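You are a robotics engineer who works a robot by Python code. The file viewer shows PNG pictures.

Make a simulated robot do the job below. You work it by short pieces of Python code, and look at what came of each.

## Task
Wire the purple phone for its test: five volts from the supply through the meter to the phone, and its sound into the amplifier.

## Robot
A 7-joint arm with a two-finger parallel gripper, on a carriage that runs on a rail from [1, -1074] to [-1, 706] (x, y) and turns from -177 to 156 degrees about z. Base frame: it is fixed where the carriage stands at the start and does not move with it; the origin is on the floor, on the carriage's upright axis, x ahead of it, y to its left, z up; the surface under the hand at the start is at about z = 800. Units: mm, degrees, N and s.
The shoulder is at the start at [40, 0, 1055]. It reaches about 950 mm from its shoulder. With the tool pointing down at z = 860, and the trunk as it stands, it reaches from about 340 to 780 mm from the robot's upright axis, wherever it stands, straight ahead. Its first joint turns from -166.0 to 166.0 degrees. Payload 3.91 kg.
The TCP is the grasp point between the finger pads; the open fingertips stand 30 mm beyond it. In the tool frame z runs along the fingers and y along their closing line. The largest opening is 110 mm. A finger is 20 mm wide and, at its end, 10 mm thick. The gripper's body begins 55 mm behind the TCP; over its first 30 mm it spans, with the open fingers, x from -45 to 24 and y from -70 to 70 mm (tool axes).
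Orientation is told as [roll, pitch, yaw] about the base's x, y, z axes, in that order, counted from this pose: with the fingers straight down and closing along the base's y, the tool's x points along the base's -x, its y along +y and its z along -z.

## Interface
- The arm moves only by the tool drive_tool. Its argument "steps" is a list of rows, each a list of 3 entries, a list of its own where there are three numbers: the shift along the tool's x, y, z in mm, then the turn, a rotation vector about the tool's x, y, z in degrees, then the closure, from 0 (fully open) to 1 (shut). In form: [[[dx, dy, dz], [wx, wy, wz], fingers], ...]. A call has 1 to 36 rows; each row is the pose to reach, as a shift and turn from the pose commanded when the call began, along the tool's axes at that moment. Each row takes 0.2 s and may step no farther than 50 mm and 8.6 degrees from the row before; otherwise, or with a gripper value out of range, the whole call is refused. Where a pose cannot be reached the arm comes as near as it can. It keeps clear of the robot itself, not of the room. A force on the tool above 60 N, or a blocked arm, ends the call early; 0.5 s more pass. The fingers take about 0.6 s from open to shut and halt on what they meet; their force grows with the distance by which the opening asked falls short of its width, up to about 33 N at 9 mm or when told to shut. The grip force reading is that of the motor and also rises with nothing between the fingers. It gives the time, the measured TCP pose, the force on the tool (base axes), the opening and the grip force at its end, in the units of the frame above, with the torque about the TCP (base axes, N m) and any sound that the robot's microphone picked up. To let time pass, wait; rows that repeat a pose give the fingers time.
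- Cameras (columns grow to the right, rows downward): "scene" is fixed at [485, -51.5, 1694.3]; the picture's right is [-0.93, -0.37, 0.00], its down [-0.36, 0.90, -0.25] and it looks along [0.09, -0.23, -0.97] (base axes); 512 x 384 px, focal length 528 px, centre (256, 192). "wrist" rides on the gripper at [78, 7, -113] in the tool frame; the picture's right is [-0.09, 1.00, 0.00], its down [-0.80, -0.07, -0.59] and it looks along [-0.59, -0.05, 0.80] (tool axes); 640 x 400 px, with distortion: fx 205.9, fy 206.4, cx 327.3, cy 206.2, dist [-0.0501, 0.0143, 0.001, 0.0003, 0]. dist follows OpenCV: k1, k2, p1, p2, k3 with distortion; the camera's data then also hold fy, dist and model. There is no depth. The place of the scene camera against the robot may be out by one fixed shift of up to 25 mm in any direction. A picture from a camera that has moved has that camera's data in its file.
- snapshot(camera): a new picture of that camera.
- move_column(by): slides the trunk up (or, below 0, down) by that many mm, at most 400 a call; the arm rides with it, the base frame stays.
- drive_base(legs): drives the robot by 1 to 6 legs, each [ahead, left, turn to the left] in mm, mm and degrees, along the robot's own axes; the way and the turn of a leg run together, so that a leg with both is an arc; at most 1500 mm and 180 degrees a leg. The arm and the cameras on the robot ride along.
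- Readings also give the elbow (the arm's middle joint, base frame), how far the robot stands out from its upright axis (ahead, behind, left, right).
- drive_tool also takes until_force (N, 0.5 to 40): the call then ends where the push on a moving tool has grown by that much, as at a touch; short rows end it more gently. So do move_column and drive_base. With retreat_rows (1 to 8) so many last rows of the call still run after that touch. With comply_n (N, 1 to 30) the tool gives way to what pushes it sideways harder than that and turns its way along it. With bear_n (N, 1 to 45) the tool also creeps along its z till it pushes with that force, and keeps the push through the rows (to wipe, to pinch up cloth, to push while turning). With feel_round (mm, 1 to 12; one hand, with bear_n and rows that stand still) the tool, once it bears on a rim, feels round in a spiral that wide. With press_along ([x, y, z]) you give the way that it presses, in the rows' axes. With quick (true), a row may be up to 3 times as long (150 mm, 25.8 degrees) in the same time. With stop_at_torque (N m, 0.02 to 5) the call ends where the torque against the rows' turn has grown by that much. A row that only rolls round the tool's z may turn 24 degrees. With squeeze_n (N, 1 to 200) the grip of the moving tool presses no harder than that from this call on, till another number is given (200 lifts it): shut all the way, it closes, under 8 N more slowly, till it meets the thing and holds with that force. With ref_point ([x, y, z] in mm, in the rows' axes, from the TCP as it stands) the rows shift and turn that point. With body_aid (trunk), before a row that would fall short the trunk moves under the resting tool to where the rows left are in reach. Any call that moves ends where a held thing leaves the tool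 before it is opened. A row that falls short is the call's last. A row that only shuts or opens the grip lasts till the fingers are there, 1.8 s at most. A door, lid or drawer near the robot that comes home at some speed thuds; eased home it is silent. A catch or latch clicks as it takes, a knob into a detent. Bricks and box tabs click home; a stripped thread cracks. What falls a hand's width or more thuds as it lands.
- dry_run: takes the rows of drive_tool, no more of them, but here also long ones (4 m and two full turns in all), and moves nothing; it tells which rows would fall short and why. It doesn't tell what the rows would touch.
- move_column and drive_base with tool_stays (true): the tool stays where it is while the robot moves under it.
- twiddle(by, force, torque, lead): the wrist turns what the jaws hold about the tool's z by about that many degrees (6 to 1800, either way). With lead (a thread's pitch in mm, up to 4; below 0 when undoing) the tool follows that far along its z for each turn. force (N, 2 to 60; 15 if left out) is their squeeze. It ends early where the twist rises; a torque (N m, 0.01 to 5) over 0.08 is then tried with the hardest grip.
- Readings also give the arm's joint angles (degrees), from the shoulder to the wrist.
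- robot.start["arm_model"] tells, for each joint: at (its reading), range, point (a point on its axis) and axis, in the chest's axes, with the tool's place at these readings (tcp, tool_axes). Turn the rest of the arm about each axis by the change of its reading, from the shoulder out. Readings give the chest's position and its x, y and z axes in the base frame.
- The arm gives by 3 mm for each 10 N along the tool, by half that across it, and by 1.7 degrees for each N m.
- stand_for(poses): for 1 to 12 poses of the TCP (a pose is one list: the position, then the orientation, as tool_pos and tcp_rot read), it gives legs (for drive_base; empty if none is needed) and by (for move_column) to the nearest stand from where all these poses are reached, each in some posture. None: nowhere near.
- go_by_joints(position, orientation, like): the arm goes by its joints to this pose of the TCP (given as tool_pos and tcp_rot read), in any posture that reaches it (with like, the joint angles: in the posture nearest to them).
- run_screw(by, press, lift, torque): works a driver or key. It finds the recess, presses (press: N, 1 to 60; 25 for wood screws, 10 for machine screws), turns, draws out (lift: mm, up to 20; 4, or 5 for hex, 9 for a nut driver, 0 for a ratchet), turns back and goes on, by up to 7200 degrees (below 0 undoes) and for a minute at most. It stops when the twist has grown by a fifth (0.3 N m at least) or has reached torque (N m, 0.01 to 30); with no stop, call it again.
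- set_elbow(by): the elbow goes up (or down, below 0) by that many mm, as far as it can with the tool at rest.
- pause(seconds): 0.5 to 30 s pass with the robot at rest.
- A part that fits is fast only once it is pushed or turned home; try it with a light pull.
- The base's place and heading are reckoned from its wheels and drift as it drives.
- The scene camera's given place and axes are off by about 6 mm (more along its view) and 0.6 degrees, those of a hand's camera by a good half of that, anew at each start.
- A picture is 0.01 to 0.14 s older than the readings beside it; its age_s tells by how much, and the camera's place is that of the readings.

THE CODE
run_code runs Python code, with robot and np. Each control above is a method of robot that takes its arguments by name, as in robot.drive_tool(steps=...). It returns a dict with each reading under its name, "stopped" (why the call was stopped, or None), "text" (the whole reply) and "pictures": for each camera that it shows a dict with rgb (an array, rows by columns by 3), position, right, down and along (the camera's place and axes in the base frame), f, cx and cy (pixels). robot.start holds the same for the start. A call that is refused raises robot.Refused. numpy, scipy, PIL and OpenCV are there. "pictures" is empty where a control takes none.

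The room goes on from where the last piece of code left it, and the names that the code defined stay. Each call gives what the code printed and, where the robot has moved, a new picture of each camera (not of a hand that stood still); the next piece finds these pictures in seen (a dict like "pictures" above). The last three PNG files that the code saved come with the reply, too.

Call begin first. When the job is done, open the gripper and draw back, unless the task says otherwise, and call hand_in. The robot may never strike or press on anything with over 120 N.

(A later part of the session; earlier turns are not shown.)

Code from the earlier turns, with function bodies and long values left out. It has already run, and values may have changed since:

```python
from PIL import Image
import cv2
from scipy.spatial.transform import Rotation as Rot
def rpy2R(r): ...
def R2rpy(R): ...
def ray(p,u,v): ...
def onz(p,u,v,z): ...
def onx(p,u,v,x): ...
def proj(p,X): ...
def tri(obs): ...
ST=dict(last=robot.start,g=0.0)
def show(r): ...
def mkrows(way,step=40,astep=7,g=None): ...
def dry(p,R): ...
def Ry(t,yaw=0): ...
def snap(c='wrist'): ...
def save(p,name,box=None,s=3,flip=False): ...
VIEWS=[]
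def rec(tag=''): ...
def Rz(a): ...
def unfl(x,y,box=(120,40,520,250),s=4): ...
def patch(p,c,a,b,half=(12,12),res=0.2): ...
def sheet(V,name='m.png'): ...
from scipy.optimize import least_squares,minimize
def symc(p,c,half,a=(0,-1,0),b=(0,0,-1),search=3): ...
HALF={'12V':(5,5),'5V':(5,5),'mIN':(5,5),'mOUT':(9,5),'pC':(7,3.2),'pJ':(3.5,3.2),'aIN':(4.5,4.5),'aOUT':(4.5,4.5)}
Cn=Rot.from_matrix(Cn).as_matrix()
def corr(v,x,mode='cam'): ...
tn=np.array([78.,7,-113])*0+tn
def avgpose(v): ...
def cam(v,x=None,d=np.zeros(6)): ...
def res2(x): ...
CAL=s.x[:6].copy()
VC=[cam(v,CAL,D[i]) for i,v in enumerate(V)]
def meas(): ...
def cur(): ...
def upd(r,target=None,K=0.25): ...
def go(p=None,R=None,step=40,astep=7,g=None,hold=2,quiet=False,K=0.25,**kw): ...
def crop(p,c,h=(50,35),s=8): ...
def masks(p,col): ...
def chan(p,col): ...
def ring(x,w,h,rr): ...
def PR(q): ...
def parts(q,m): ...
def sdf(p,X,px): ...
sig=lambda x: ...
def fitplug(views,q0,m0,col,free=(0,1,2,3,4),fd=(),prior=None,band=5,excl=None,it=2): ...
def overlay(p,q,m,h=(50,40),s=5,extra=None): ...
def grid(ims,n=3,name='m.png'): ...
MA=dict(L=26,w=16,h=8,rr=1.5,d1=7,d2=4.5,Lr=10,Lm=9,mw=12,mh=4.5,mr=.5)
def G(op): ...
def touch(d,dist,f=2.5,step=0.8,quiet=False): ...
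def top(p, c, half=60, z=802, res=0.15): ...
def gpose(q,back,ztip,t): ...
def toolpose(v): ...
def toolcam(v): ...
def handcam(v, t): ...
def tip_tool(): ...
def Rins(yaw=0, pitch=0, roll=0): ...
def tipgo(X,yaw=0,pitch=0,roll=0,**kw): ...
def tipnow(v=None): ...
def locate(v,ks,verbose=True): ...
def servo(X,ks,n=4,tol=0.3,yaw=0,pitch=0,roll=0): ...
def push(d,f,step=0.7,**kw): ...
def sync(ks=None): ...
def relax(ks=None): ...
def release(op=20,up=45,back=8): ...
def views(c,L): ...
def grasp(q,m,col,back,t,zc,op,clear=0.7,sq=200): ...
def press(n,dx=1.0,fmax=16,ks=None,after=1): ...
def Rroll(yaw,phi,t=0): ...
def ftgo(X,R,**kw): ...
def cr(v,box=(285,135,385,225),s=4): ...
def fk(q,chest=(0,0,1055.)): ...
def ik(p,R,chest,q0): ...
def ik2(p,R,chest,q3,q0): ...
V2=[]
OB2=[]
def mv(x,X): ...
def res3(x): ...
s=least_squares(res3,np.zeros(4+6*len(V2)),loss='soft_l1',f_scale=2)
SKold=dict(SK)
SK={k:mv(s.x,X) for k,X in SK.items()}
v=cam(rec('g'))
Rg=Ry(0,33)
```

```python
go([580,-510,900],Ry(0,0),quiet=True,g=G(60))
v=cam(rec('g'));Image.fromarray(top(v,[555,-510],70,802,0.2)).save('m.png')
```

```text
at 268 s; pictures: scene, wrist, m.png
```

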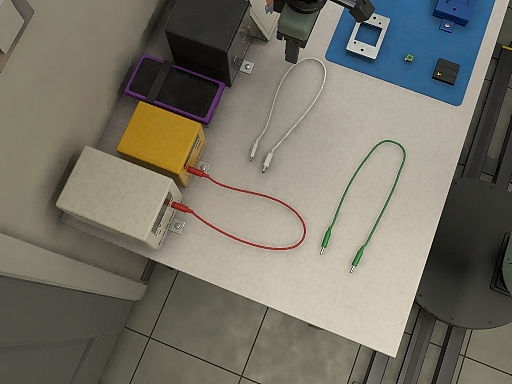

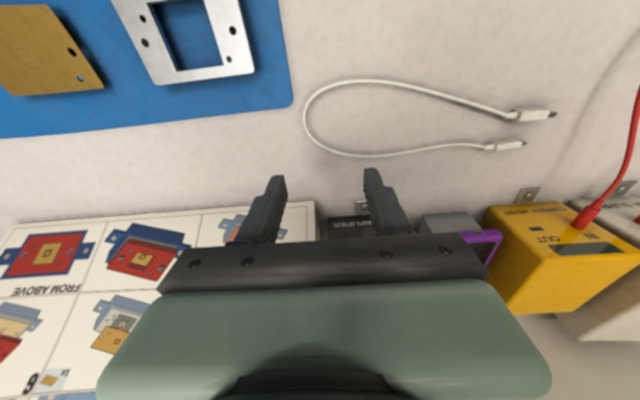

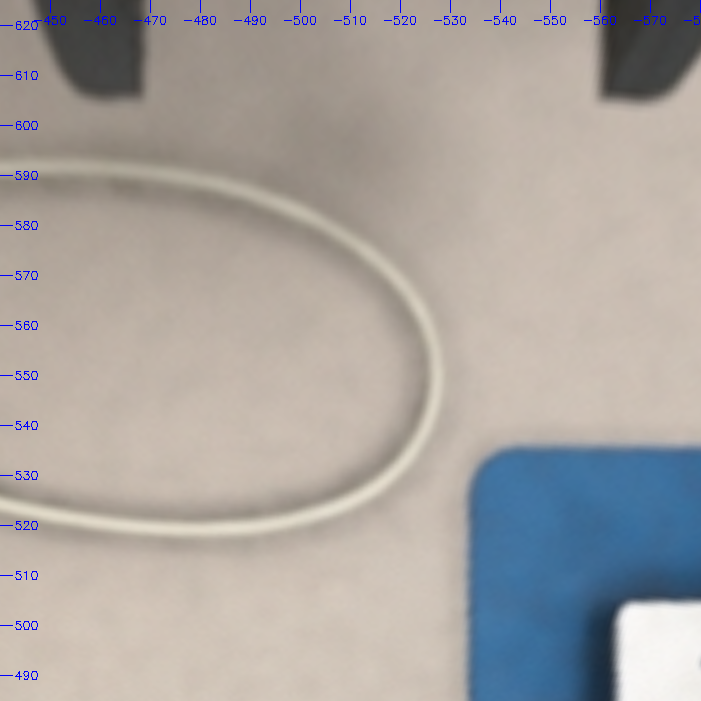

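```python
Rg=Ry(0,-3)
ftgo([551,-526.5,825],Rg,g=G(14),quiet=True)
r=ftgo([551,-526.5,800.7],Rg,step=2.5,hold=2,until_force=3,quiet=True)
r=go(g=G(5.5),hold=3,quiet=True)
r=go(g=1,hold=4,squeeze_n=4)
ftgo([551,-526.5,812],Rg,step=4,hold=0,quiet=True)
ftgo([480,-515,812],Ry(0,-25),step=12,hold=0,quiet=True)
ftgo([415,-488,812],Ry(0,-45),step=12,hold=0,quiet=True)
r=ftgo([415,-488,802],Ry(0,-45),step=3,hold=1,quiet=True)
r=go(g=G(16),hold=3,squeeze_n=200)
ftgo([415,-488,850],Ry(0,-45),step=12,hold=0,quiet=True)
r=ftgo([520,-400,900],Ry(5,30),g=G(70))
v=cam(rec('g'));Image.fromarray(top(v,[510,-380],140,805,0.35)).save('m.png')
```

```text
{'stopped': None, 't': 278.9, 'tool_pos': [551.1, -526.6, 831.5], 'tcp_rot': [0.1, -0.1, -3.0], 'force': [-0.2, 0.1, 0.7], 'moment': [0.03, 0.01, 0.03], 'opening': 3.4, 'finger_force': 5.7, 'joint angles': [-1.2, 42.6, -12.8, 104.0, 15.3, 35.0, -17.8]}
{'stopped': None, 't': 285.4, 'tool_pos': [414.3, -487.4, 830.7], 'tcp_rot': [0.1, -0.1, -45.3], 'force': [0.1, -0.5, -0.8], 'moment': [0.02, 0.01, 0.03], 'opening': 16.2, 'finger_force': 0.1, 'joint angles': [-11.7, 31.6, -19.8, 130.8, 29.2, 21.6, 12.6]}
{'stopped': None, 't': 289.9, 'tool_pos': [518.4, -401.0, 930.5], 'tcp_rot': [-0.1, -5.0, 30.3], 'force': [-0.2, 0.5, 0.3], 'moment': [-0.01, 0.04, 0.0], 'opening': 69.7, 'finger_force': 0.0, 'joint angles': [-11.3, 25.9, -7.7, 112.9, 9.0, 37.3, -32.7]}
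at 290 s; pictures: scene, wrist, m.png
```

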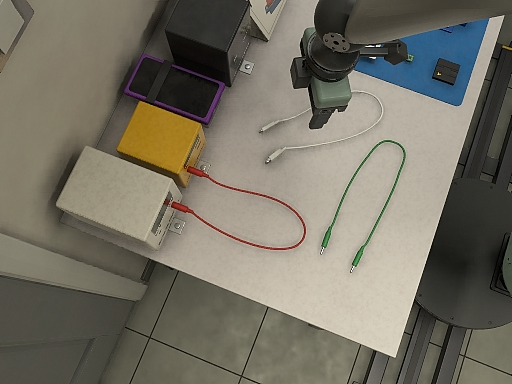

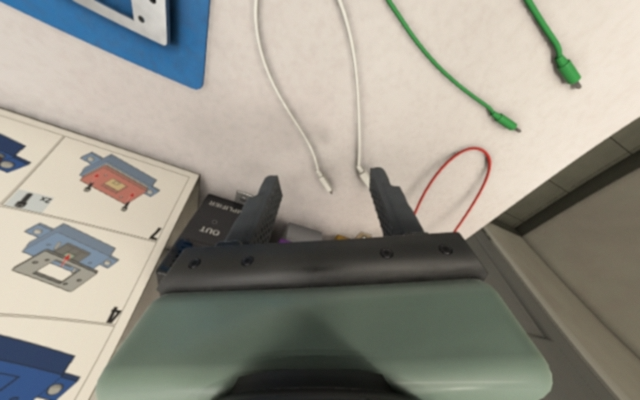

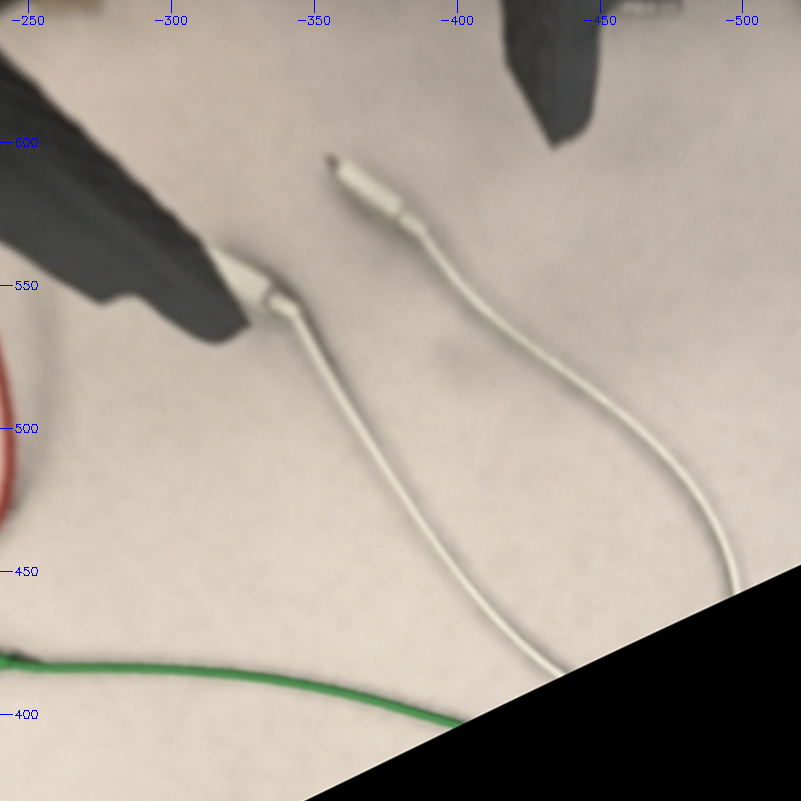

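```python
r=ftgo([590,-350,835],Ry(0,56),g=G(70),hold=3,quiet=True)
v=cam(rec('g'));grid([top(v,[580,-372],30,812,0.1),top(v,[553,-325],30,816,0.1)],2)
```

```text
at 292 s; pictures: scene, wrist, m.png
```

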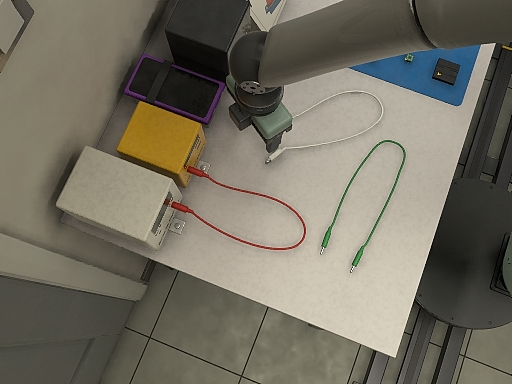

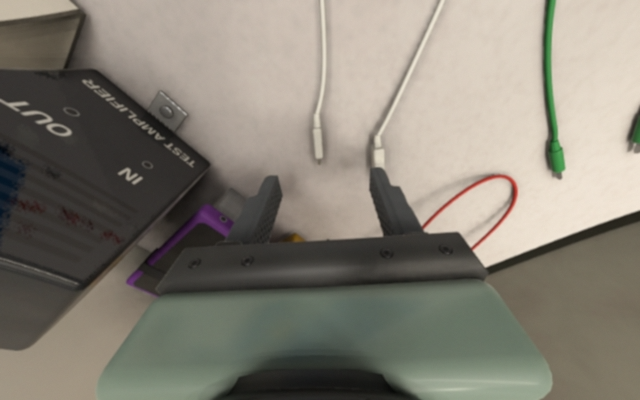

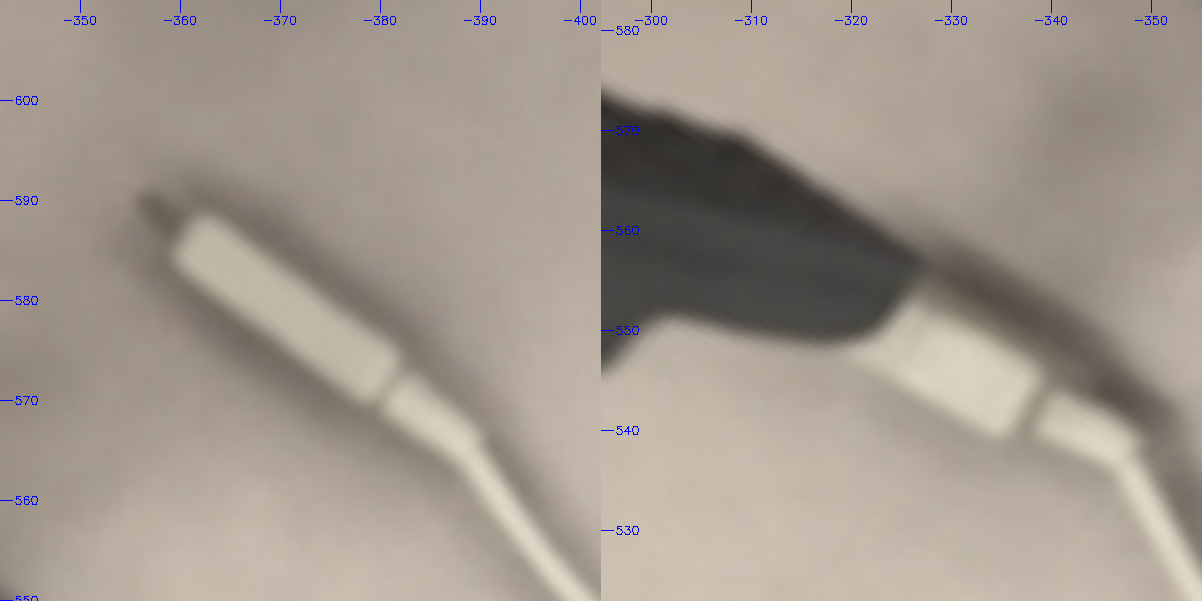

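```python
Rg=Ry(0,52)
ftgo([565.2,-389.6,825],Rg,g=G(18),quiet=True)
r=ftgo([565.2,-389.6,802],Rg,step=2.5,hold=2,until_force=3,quiet=True)
ims=[cr(rec('t'))]
r=go(g=G(8),hold=3,quiet=True)
r=go(g=1,hold=5,squeeze_n=15);ims.append(cr(rec('t')))
ftgo([565.2,-389.6,830],Rg,step=5,hold=3,quiet=True);ims.append(cr(rec('t')))
ftgo([520,-410,830],Ry(0,62),step=12,hold=2,quiet=True);ims.append(cr(rec('t')))
r=ftgo([520,-410,803],Ry(0,62),step=3,hold=1,until_force=3,quiet=True)
r=go(g=G(18),hold=3,squeeze_n=200)
ftgo([520,-410,850],Ry(0,62),step=12,hold=0,quiet=True)
grid(ims,4)
```

```text
{'stopped': None, 't': 298.1, 'tool_pos': [565.4, -389.8, 832.3], 'tcp_rot': [-0.1, 0.1, 51.9], 'force': [-0.1, 0.2, 0.1], 'moment': [0.0, 0.01, 0.04], 'opening': 5.3, 'finger_force': 16.2, 'joint angles': [-8.4, 43.0, -2.4, 101.0, 2.6, 36.2, -47.3]}
{'stopped': None, 't': 304.9, 'tool_pos': [520.4, -409.8, 833.1], 'tcp_rot': [0.1, -0.1, 61.9], 'force': [-0.4, 1.4, 0.4], 'moment': [0.01, 0.03, 0.02], 'opening': 18.0, 'finger_force': 0.1, 'joint angles': [-5.0, 38.4, -0.4, 110.9, 0.9, 30.7, -57.9]}
at 306 s; pictures: scene, wrist, m.png
```

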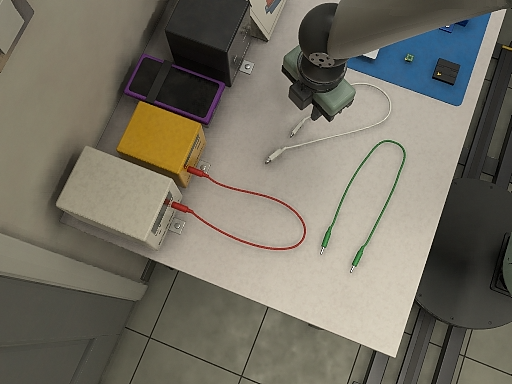

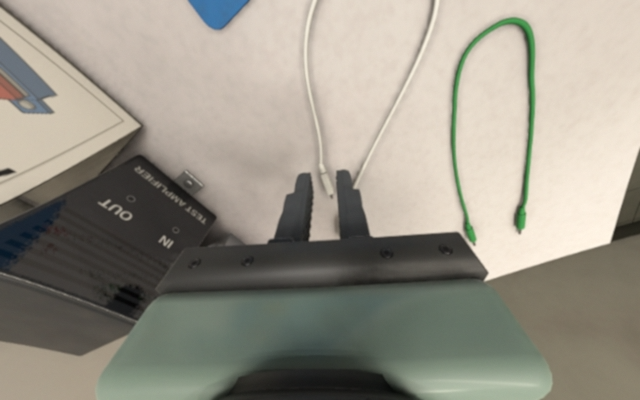

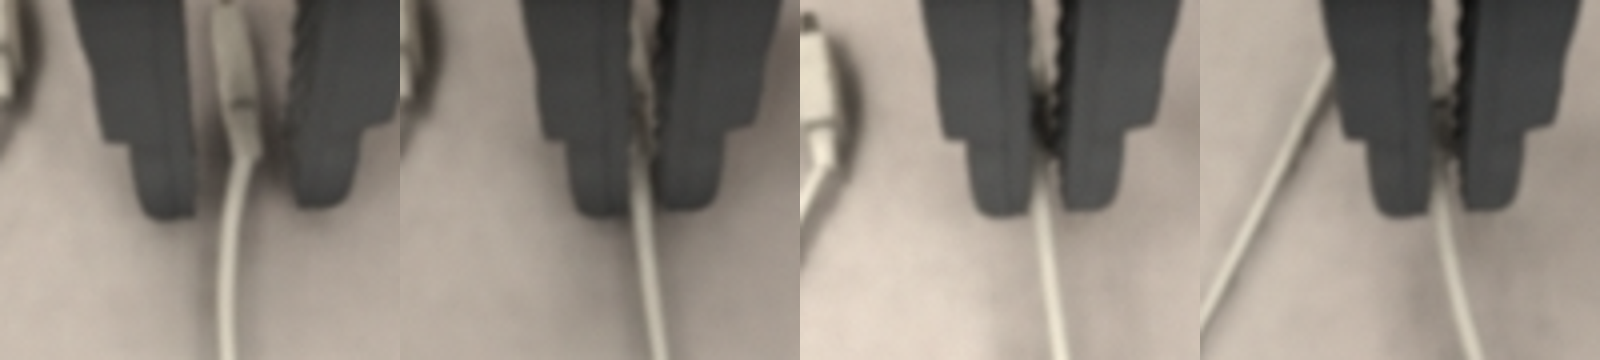

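```python
ftgo([560,-330,950],Rroll(0,0,10),g=G(8),quiet=True,hold=0)
for ph in(20,40,60,80):
    r=ftgo([590,-300,950],Rroll(0,ph,10+ph*0.15),astep=5,quiet=True,hold=0 if ph<80 else 3);print(ph,r['joint angles'],r['elbow'],r['stopped'])
r=ftgo([620,-283,900],Rroll(0,80,22),step=10,hold=3);print(r['elbow'])
```

```text
20 [-11.0, 27.3, -3.5, 104.1, 33.0, 36.9, -14.2] [245.2, -411.4, 1374.5] None
40 [8.9, 29.7, 11.7, 109.3, 60.1, 38.1, -41.6] [259.7, -474.8, 1365.4] None
60 [21.3, 36.6, 20.1, 112.5, 80.1, 47.6, -61.8] [282.6, -531.0, 1337.9] None
80 [27.3, 46.3, 23.7, 113.2, 91.0, 61.1, -72.0] [312.7, -572.2, 1290.6] None
{'stopped': None, 't': 317.2, 'tool_pos': [609.1, -309.5, 904.1], 'tcp_rot': [80.8, -3.6, -21.6], 'force': [-0.2, 0.3, 0.7], 'moment': [-0.01, 0.02, -0.01], 'opening': 8.5, 'finger_force': 0.0, 'joint angles': [23.9, 55.4, 23.2, 105.5, 91.5, 59.5, -73.8]}
[351.1, -571.6, 1240.6]
at 317 s; pictures: scene, wrist
```

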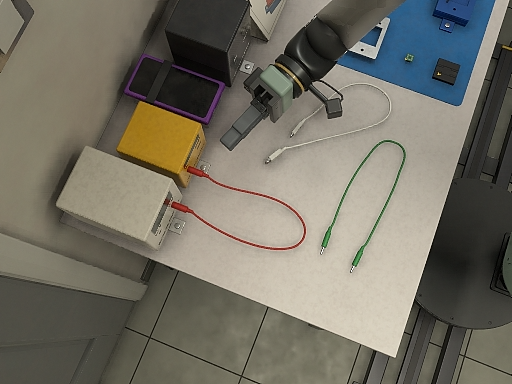

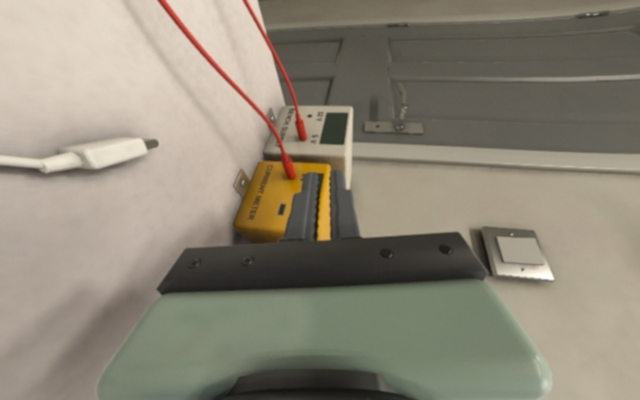

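```python
s_=snap('scene');save(s_,'m.png',(180,0,400,180),6)
Image.fromarray(top(s_,[570,-420],160,900,0.4)).save('m2.png')
```

```text
at 317 s; pictures: m.png, m2.png
```

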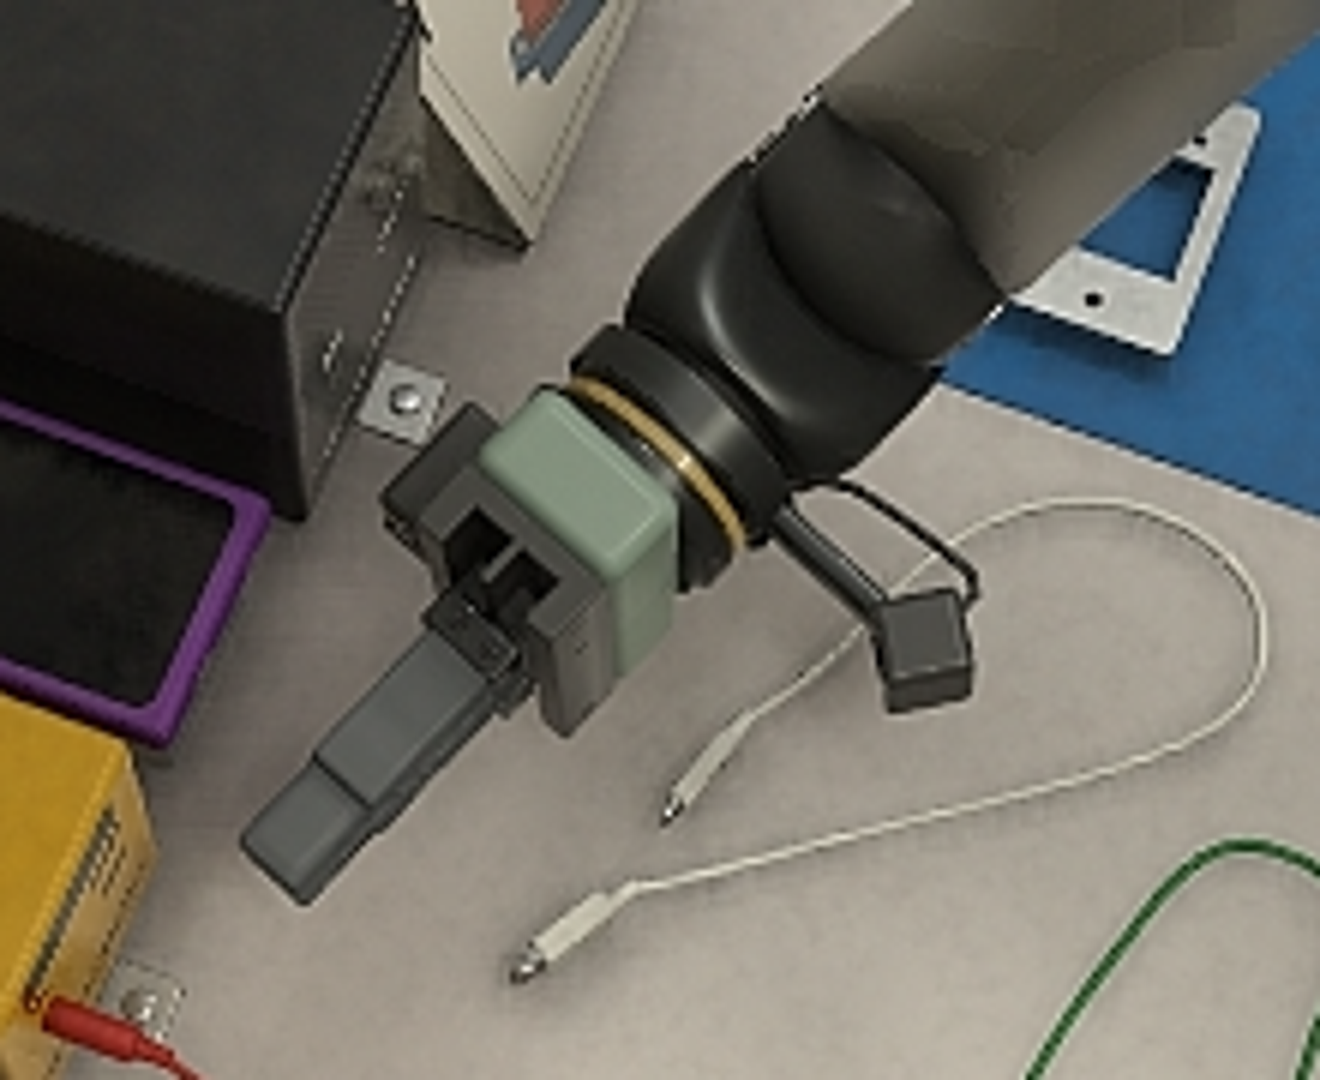

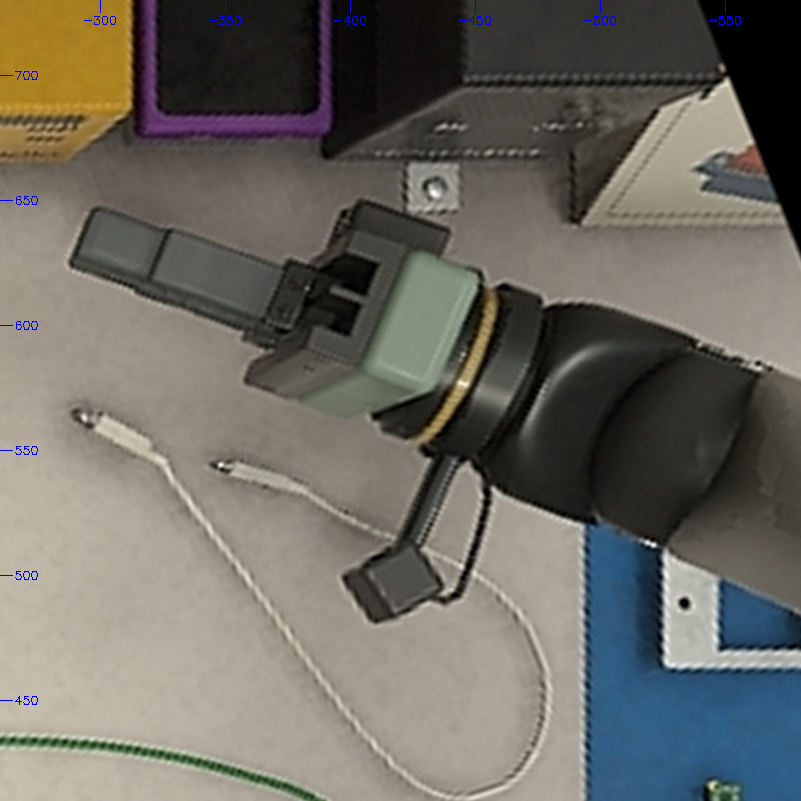

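```python
R82=Rroll(0,82,22)
r=ftgo([635,-283,866],R82,step=6,hold=2,until_force=4)
r=ftgo([635,-283,838],R82,step=1,hold=1,until_force=2.5)
v=rec('t');tp,Rt=toolpose(v);print('fingertip',tp+30*Rt[:,2],R2rpy(Rt))
p,R=cur();r=go(p-[0,0,0.7],hold=4,K=0)
r=go(p+[0,0,12],step=3,hold=2)
```

```text
{'stopped': None, 't': 319.3, 'tool_pos': [623.7, -309.1, 870.0], 'tcp_rot': [82.3, -2.8, -21.5], 'force': [0.8, 0.9, -0.9], 'moment': [0.0, -0.02, 0.02], 'opening': 8.5, 'finger_force': 0.1, 'joint angles': [23.0, 61.8, 22.7, 100.2, 90.6, 60.7, -74.3]}
{'stopped': "stopped in row 25: the force on the tool changed by as much as was asked; the commanded pose now lies on the row's line, as far along as the tool got", 't': 324.8, 'tool_pos': [622.7, -309.8, 849.2], 'tcp_rot': [82.2, -2.8, -21.5], 'force': [1.3, 0.3, 0.0], 'moment': [-0.06, 0.06, -0.01], 'opening': 8.5, 'finger_force': 0.0, 'joint angles': [22.8, 64.4, 22.2, 98.9, 90.4, 60.8, -75.5]}
fingertip [ 633.84 -283.67  845.41] [ 82.2   -2.85 -21.57]
{'stopped': None, 't': 326.2, 'tool_pos': [624.2, -310.9, 849.6], 'tcp_rot': [82.2, -2.8, -21.5], 'force': [-0.6, -0.4, 0.7], 'moment': [-0.02, 0.04, 0.01], 'opening': 8.5, 'finger_force': 0.0, 'joint angles': [22.8, 64.5, 22.2, 98.7, 90.3, 60.8, -75.4]}
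{'stopped': None, 't': 327.7, 'tool_pos': [624.9, -310.8, 861.0], 'tcp_rot': [82.3, -2.8, -21.5], 'force': [0.4, 0.8, -0.5], 'moment': [-0.01, -0.01, 0.0], 'opening': 8.5, 'finger_force': 0.1, 'joint angles': [23.1, 62.9, 22.5, 99.6, 90.3, 60.8, -74.7]}
at 328 s; pictures: scene, wrist
```

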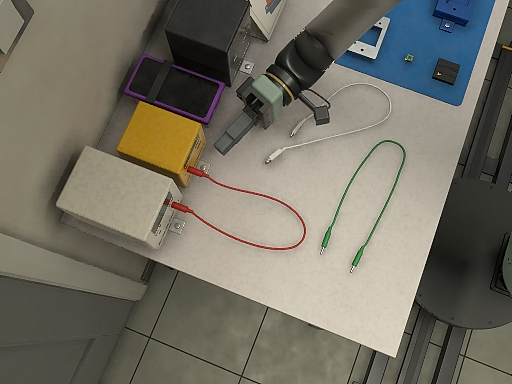

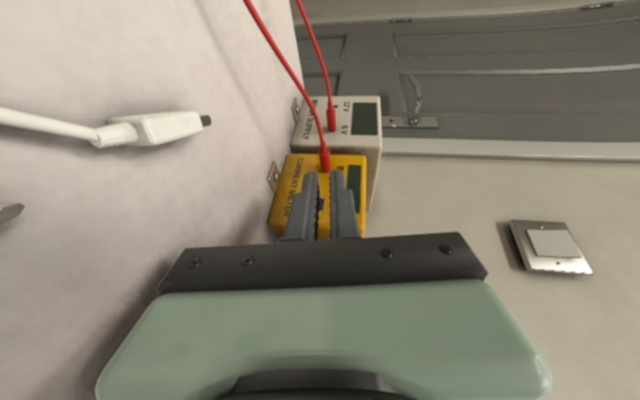

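```python
vside=cam(rec('side'))
ftgo([610,-290,930],R82,step=12,hold=0,quiet=True)
for ph in(60,30,0): r=ftgo([590,-300,930],Rroll(0,ph,10+ph*0.15),astep=5,quiet=True,hold=0)
r=ftgo([562,-305,838],Ry(0,62),g=G(70),hold=3)
vtop=cam(rec('g'))
grid([top(vtop,[553,-325],30,816,0.08)],1,'m0.png')
save(vside,'m.png',(80,90,230,170),10,True)
```

```text
{'stopped': None, 't': 337.0, 'tool_pos': [561.2, -305.2, 868.6], 'tcp_rot': [0.0, -0.4, 61.9], 'force': [0.5, -1.0, -0.7], 'moment': [0.0, 0.01, -0.02], 'opening': 70.1, 'finger_force': 0.0, 'joint angles': [-17.1, 40.4, -2.3, 98.5, 2.8, 40.8, -48.6]}
at 337 s; pictures: scene, wrist, m0.png, m.png
```

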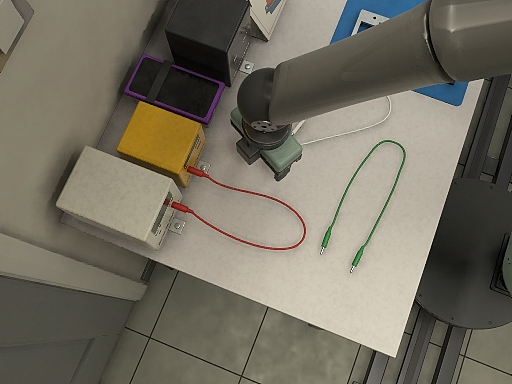

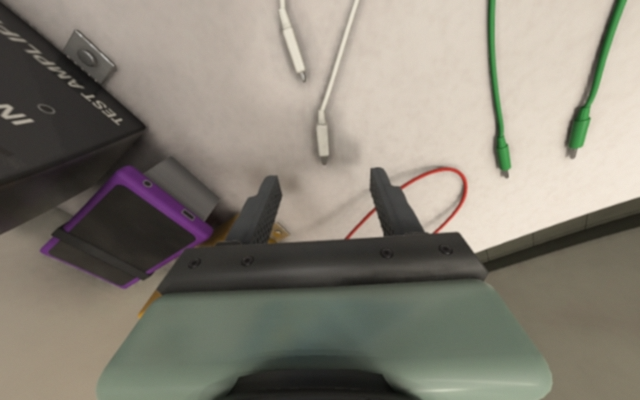

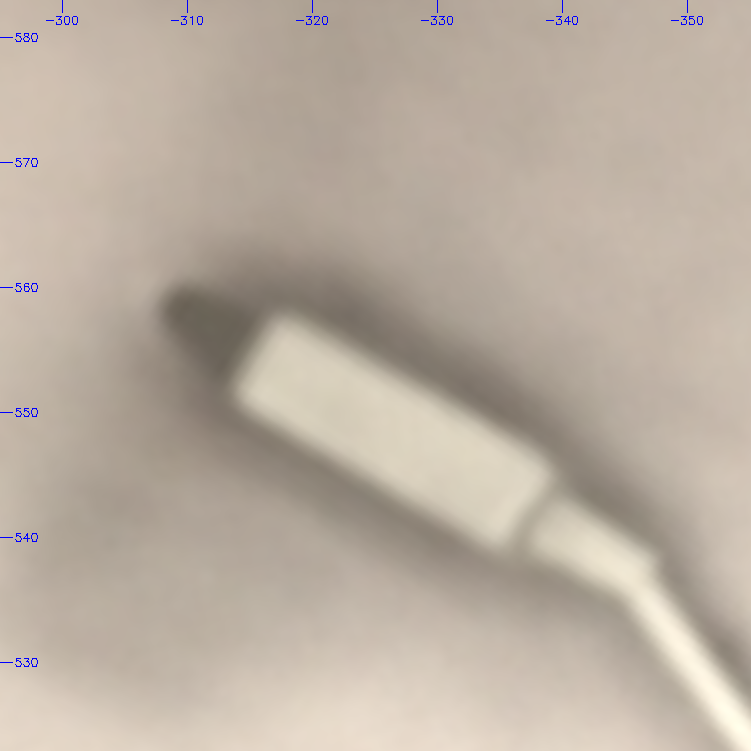

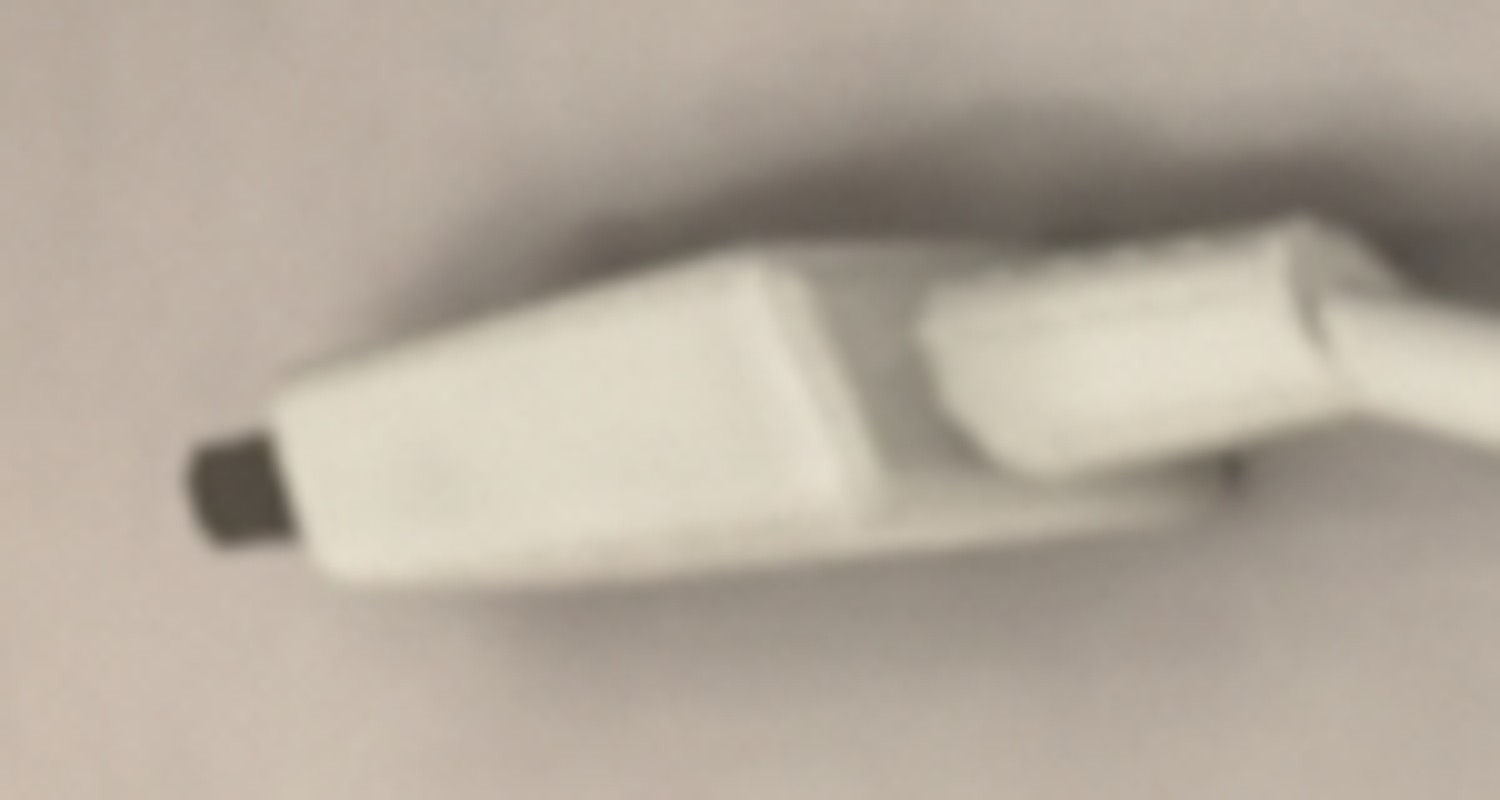

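```python
r=ftgo([590,-345,840],Ry(28,-30),g=G(90),hold=3,quiet=True);va=cam(rec('g'))
r=ftgo([555,-320,845],Ry(10,-30),hold=3,quiet=True);vb=cam(rec('g'))
qA=np.array([554.6,-315.3,808,60,0,90]);MA.update(L=25.3,w=16,h=8.5,Lm=9.5,rr=1.2,d1=7,d2=5)
grid([overlay(v,qA,MA,h=(65,40),s=6) for v in(va,vb,vside,vtop)],2)
```

```text
at 342 s; pictures: scene, wrist, m.png
```

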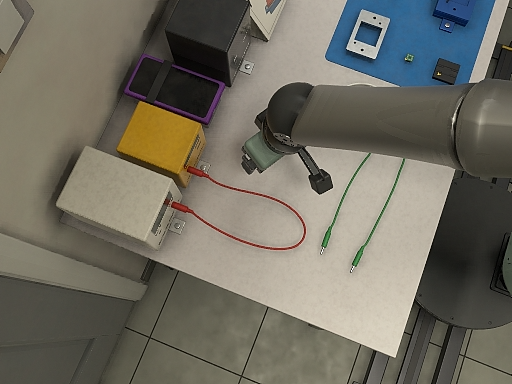

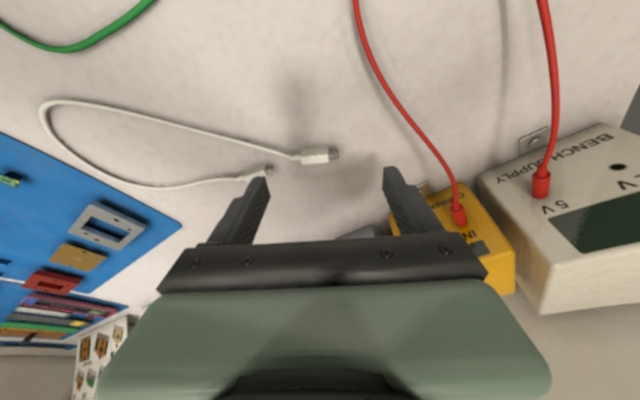

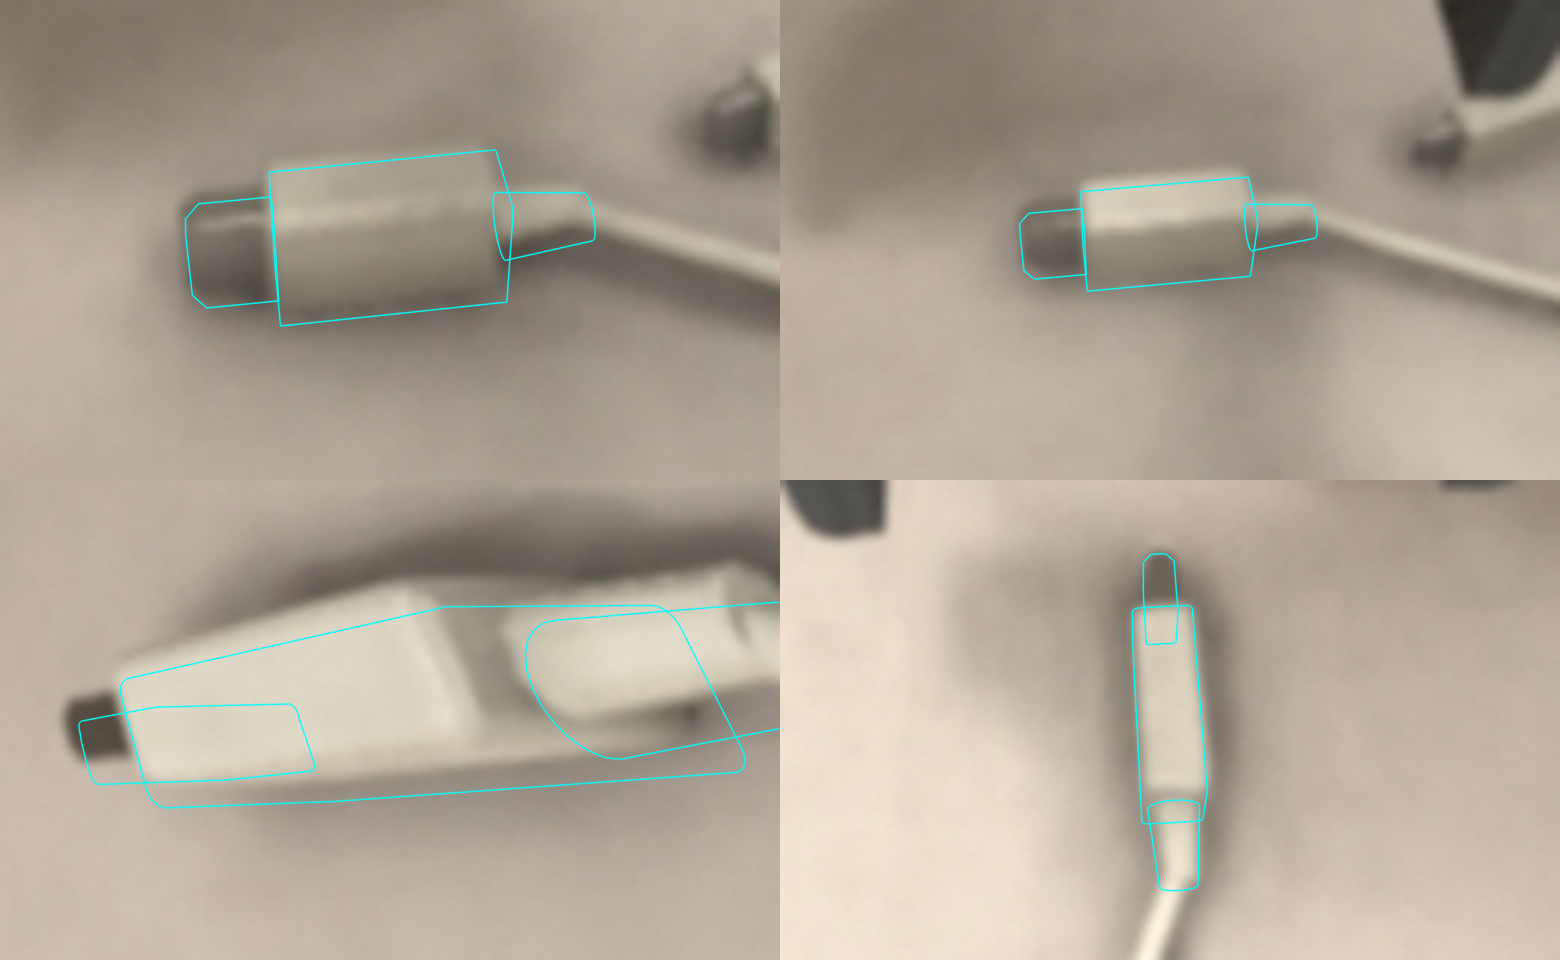

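```python
OFF=SK['mOUT']-SKold['mOUT']
REF=dict(VC[11]);REF['position']=REF['position']+OFF
def faceimg(p,res=0.28):
    im=patch(p,[670.4,-310,860],[0,-1,0],[0,0,-1],(215,65),res).copy()
    for y in range(-520,-95,20): u=int((-95-y)/res);cv2.line(im,(u,0),(u,8),(0,0,255),1);cv2.putText(im,str(y),(u-18,20),0,0.35,(0,0,255),1)
    for z in range(800,925,20): v=int((925-z)/res);cv2.line(im,(0,v),(8,v),(0,0,255),1);cv2.putText(im,str(z),(10,v+4),0,0.35,(0,0,255),1)
    return im
Image.fromarray(np.vstack([faceimg(REF),faceimg(vside)])).save('m.png')
```

```text
at 342 s; pictures: m.png
```

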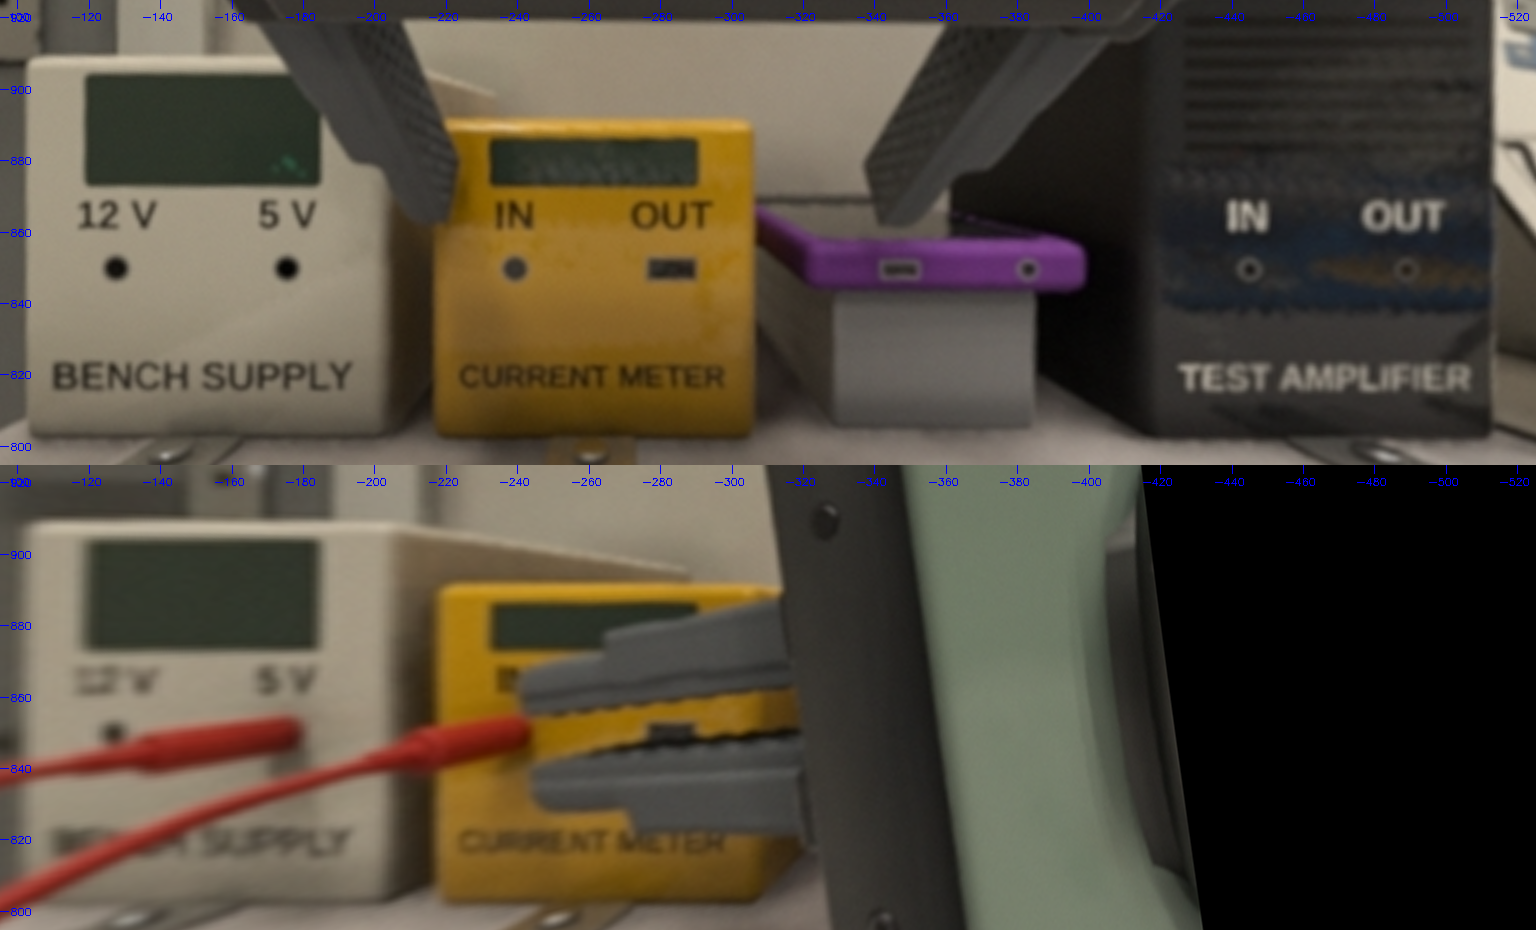

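```python
PT={'disp':((-152,889),(38,18)),'5Vt':((-175,865),(12,6)),'12Vt':((-128,865),(14,6)),'SUPPLY':((-172,819.5),(26,7)),'CURRENT':((-245,819.5),(24,6)),'METER':((-283,819.5),(18,6)),'mdl':((-240,880),(11,8.5)),'mdr':((-285,880),(10,8.5)),'INt':((-239,865),(8,6)),'OUTt':((-283,865),(14,6)),'aINt':((-445,865),(9,6)),'aOUTt':((-489,865),(15,6)),'TEST':((-437,819.5),(14,6)),'AMPL':((-480,819.5),(28,6))}
def gray(im): return cv2.GaussianBlur(im.astype(np.float32)[...,:2].mean(2),(0,0),2.5)
def matchp(c,k,S=3,res=0.2):
    (y,z),h=PT[k];X=np.array([670.4,y,z]);uv=proj(c,X)
    if not(10<uv[0]<630 and 5<uv[1]<238): return None
    T=gray(patch(REF,X,[0,-1,0],[0,0,-1],h,res));I=gray(patch(c,X,[0,-1,0],[0,0,-1],(h[0]+S,h[1]+S),res))
    m=cv2.matchTemplate(I,T,cv2.TM_CCOEFF_NORMED);j,i=np.unravel_index(m.argmax(),m.shape)
    if not(0<j<m.shape[0]-1 and 0<i<m.shape[1]-1): return None
    di=0.5*(m[j,i-1]-m[j,i+1])/(m[j,i-1]-2*m[j,i]+m[j,i+1]);dj=0.5*(m[j-1,i]-m[j+1,i])/(m[j-1,i]-2*m[j,i]+m[j+1,i])
    d=np.array([(i+di-(m.shape[1]-1)/2)*res,(j+dj-(m.shape[0]-1)/2)*res])
    return X,proj(c,X+[0,-d[0],-d[1]]),m.max(),d
def locate(v,ks,verbose=True):
    c=cam(v);ob=[]
    for k in ks:
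        if k in PT:
            r=matchp(c,k)
            if r is None: continue
            if verbose:print('  ',k,round(float(r[2]),2),r[3],end=';')
            if r[2]>0.85: ob.append((r[0],r[1],0.1 if r[2]>0.93 else 0.2))
            continue
        uv0=proj(c,SK[k])
        if not(5<uv0[0]<635 and 5<uv0[1]<240): continue
        uv,cost,d=symc(c,SK[k],HALF[k],search=1.5)
        if verbose:print('  ',k,round(cost,2),d,end=';')
        if cost<0.22 and np.abs(d).max()<3: ob.append((SK[k],uv,0.08 if cost<0.05 else 0.15))
    def rs(d):
        cc=cam(v,CAL,d)
        return np.concatenate([(proj(cc,X)-uv)/w for X,uv,w in ob]+[d/[.45,.45,.45,.06,.06,.06]])
    d=least_squares(rs,np.zeros(6),loss='soft_l1',f_scale=2).x
    cc=cam(v,CAL,d);C=np.c_[cc['right'],cc['down'],cc['along']]@Rot.from_rotvec(CAL[3:6],degrees=True).as_matrix().T
    Rt=C@Cn.T;tp=cc['position']-Rt@(tn+CAL[:3])
    if verbose:print('\nn',len(ob),'d',d,'tip',tp+Rt@tip_tool(),'rpy',R2rpy(Rt),'est tip',tipnow())
    return tp,Rt,cc
KR=['disp','5Vt','SUPPLY','CURRENT','METER','mdl','mdr','INt','OUTt']
_=locate([v for v in VIEWS if v['tag']=='side'][-1],KR)
qA=np.array([555.1,-315.2,808,60,0,90])
ftgo([550,-330,860],Ry(10,20),g=G(20),quiet=True,hold=0)
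gp,gR=gpose(qA,19,807.5,20)
go(gp+[0,0,20],gR,hold=3,quiet=True)
r=go(gp,gR,step=2.5,hold=3,until_force=3)
v=rec('pregrip');tp,Rt=toolpose(v);print('ft',tp+30*Rt[:,2])
grid([overlay(handcam(v,20),[19,0,0.5,0,0,90],MA,h=(35,35),s=12)],1)
```

```text
disp 0.9 [-1.08  0.15];   5Vt 0.89 [-0.32  0.36];   SUPPLY 0.57 [-0.53  0.2 ];   CURRENT 0.91 [-0.06 -0.06];   METER 0.31 [ 0.05 -0.67];   mdl 0.97 [ 0.86 -0.17];   mdr 0.7 [-0.08 -0.83];   INt 0.37 [0.41 0.56];   OUTt 0.51 [0.25 1.95];
n 4 d [ 0.11  0.51 -0.13 -0.03  0.01  0.01] tip [ 660.5  -289.94  857.98] rpy [ 82.36  -2.85 -21.61] est tip [ 577.52 -333.    846.46]
{'stopped': None, 't': 348.2, 'tool_pos': [541.2, -340.1, 835.7], 'tcp_rot': [0.2, -19.7, 59.6], 'force': [0.0, -0.4, -0.1], 'moment': [-0.01, 0.0, -0.03], 'opening': 20.1, 'finger_force': 0.0, 'joint angles': [6.8, 39.6, 15.7, 113.6, 20.8, 17.6, -74.4]}
ft [ 545.94 -331.31  808.13]
at 348 s; pictures: scene, wrist, m.png
```

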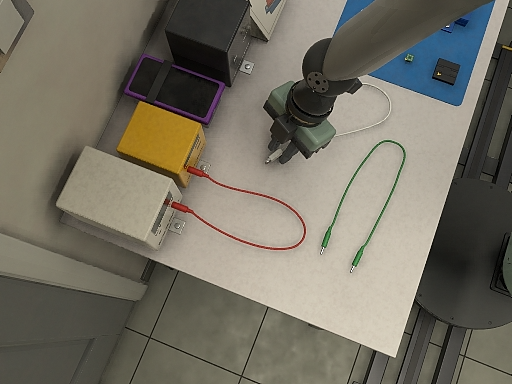

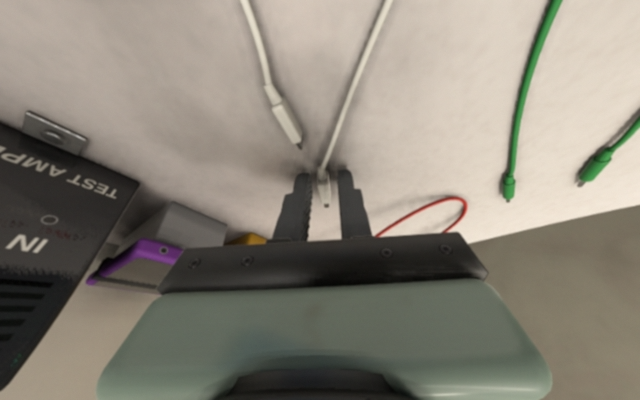

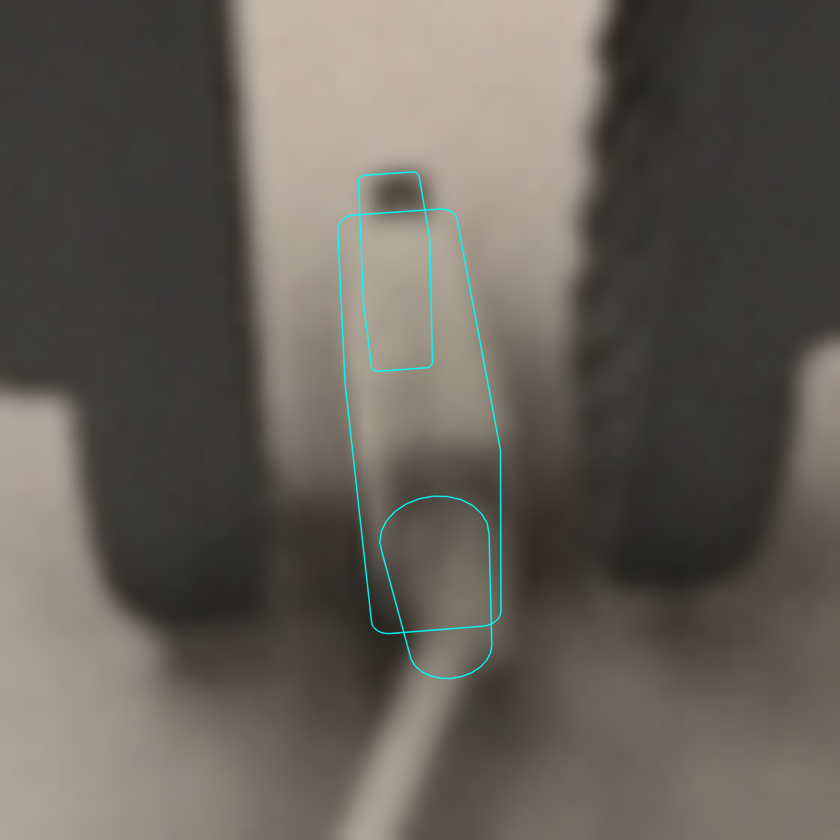

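```python
r=go(g=1,hold=5,squeeze_n=20)
p0,_=cur();r=go(p0+[0,0,60],step=8,hold=3,quiet=True)
v1=rec('lift')
HOLD=dict(t=20,q=np.array([18.9,0,0.2,0,0,0.]),m=MA)
qov=HOLD['q']+[0,0,0,0,0,90]
def tipgo2(X,roll,yaw=0,pitch=0,**kw): return tipgo(X,yaw,pitch,roll,**kw)
tipgo2([600,-290,890],10,30,step=15,astep=5,hold=0,quiet=True)
for ro,yw in[(35,10),(60,0)]:
    r=tipgo2([625,-283,890],ro,yw,step=15,astep=5,hold=0,quiet=True);print(r['joint angles'],r['elbow'])
r=tipgo2([645,-283,880],84,0,step=15,astep=5,hold=3);print(r['elbow'])
v2=rec('rolled')
grid([overlay(handcam(v,20),qov,MA,h=(35,35),s=10) for v in(v1,v2)],2)
```

```text
{'stopped': None, 't': 350.0, 'tool_pos': [541.2, -340.1, 835.8], 'tcp_rot': [0.2, -19.7, 59.6], 'force': [0.1, -1.0, 1.4], 'moment': [0.02, 0.01, -0.01], 'opening': 8.0, 'finger_force': 22.9, 'joint angles': [6.8, 39.5, 15.7, 113.6, 20.8, 17.6, -74.4]}
[11.7, 37.9, 18.5, 107.1, 54.4, 30.7, -48.9] [298.6, -493.2, 1332.9]
[30.4, 49.1, 34.5, 111.5, 80.2, 35.1, -70.9] [316.2, -588.2, 1281.2]
{'stopped': None, 't': 359.3, 'tool_pos': [606.0, -310.7, 883.4], 'tcp_rot': [84.2, -2.1, -19.9], 'force': [0.4, -0.1, 0.4], 'moment': [-0.04, 0.02, -0.01], 'opening': 8.0, 'finger_force': 22.5, 'joint angles': [34.9, 65.9, 37.1, 102.9, 80.0, 51.8, -72.9]}
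[346.3, -636.7, 1184.3]
at 359 s; pictures: scene, wrist, m.png
```

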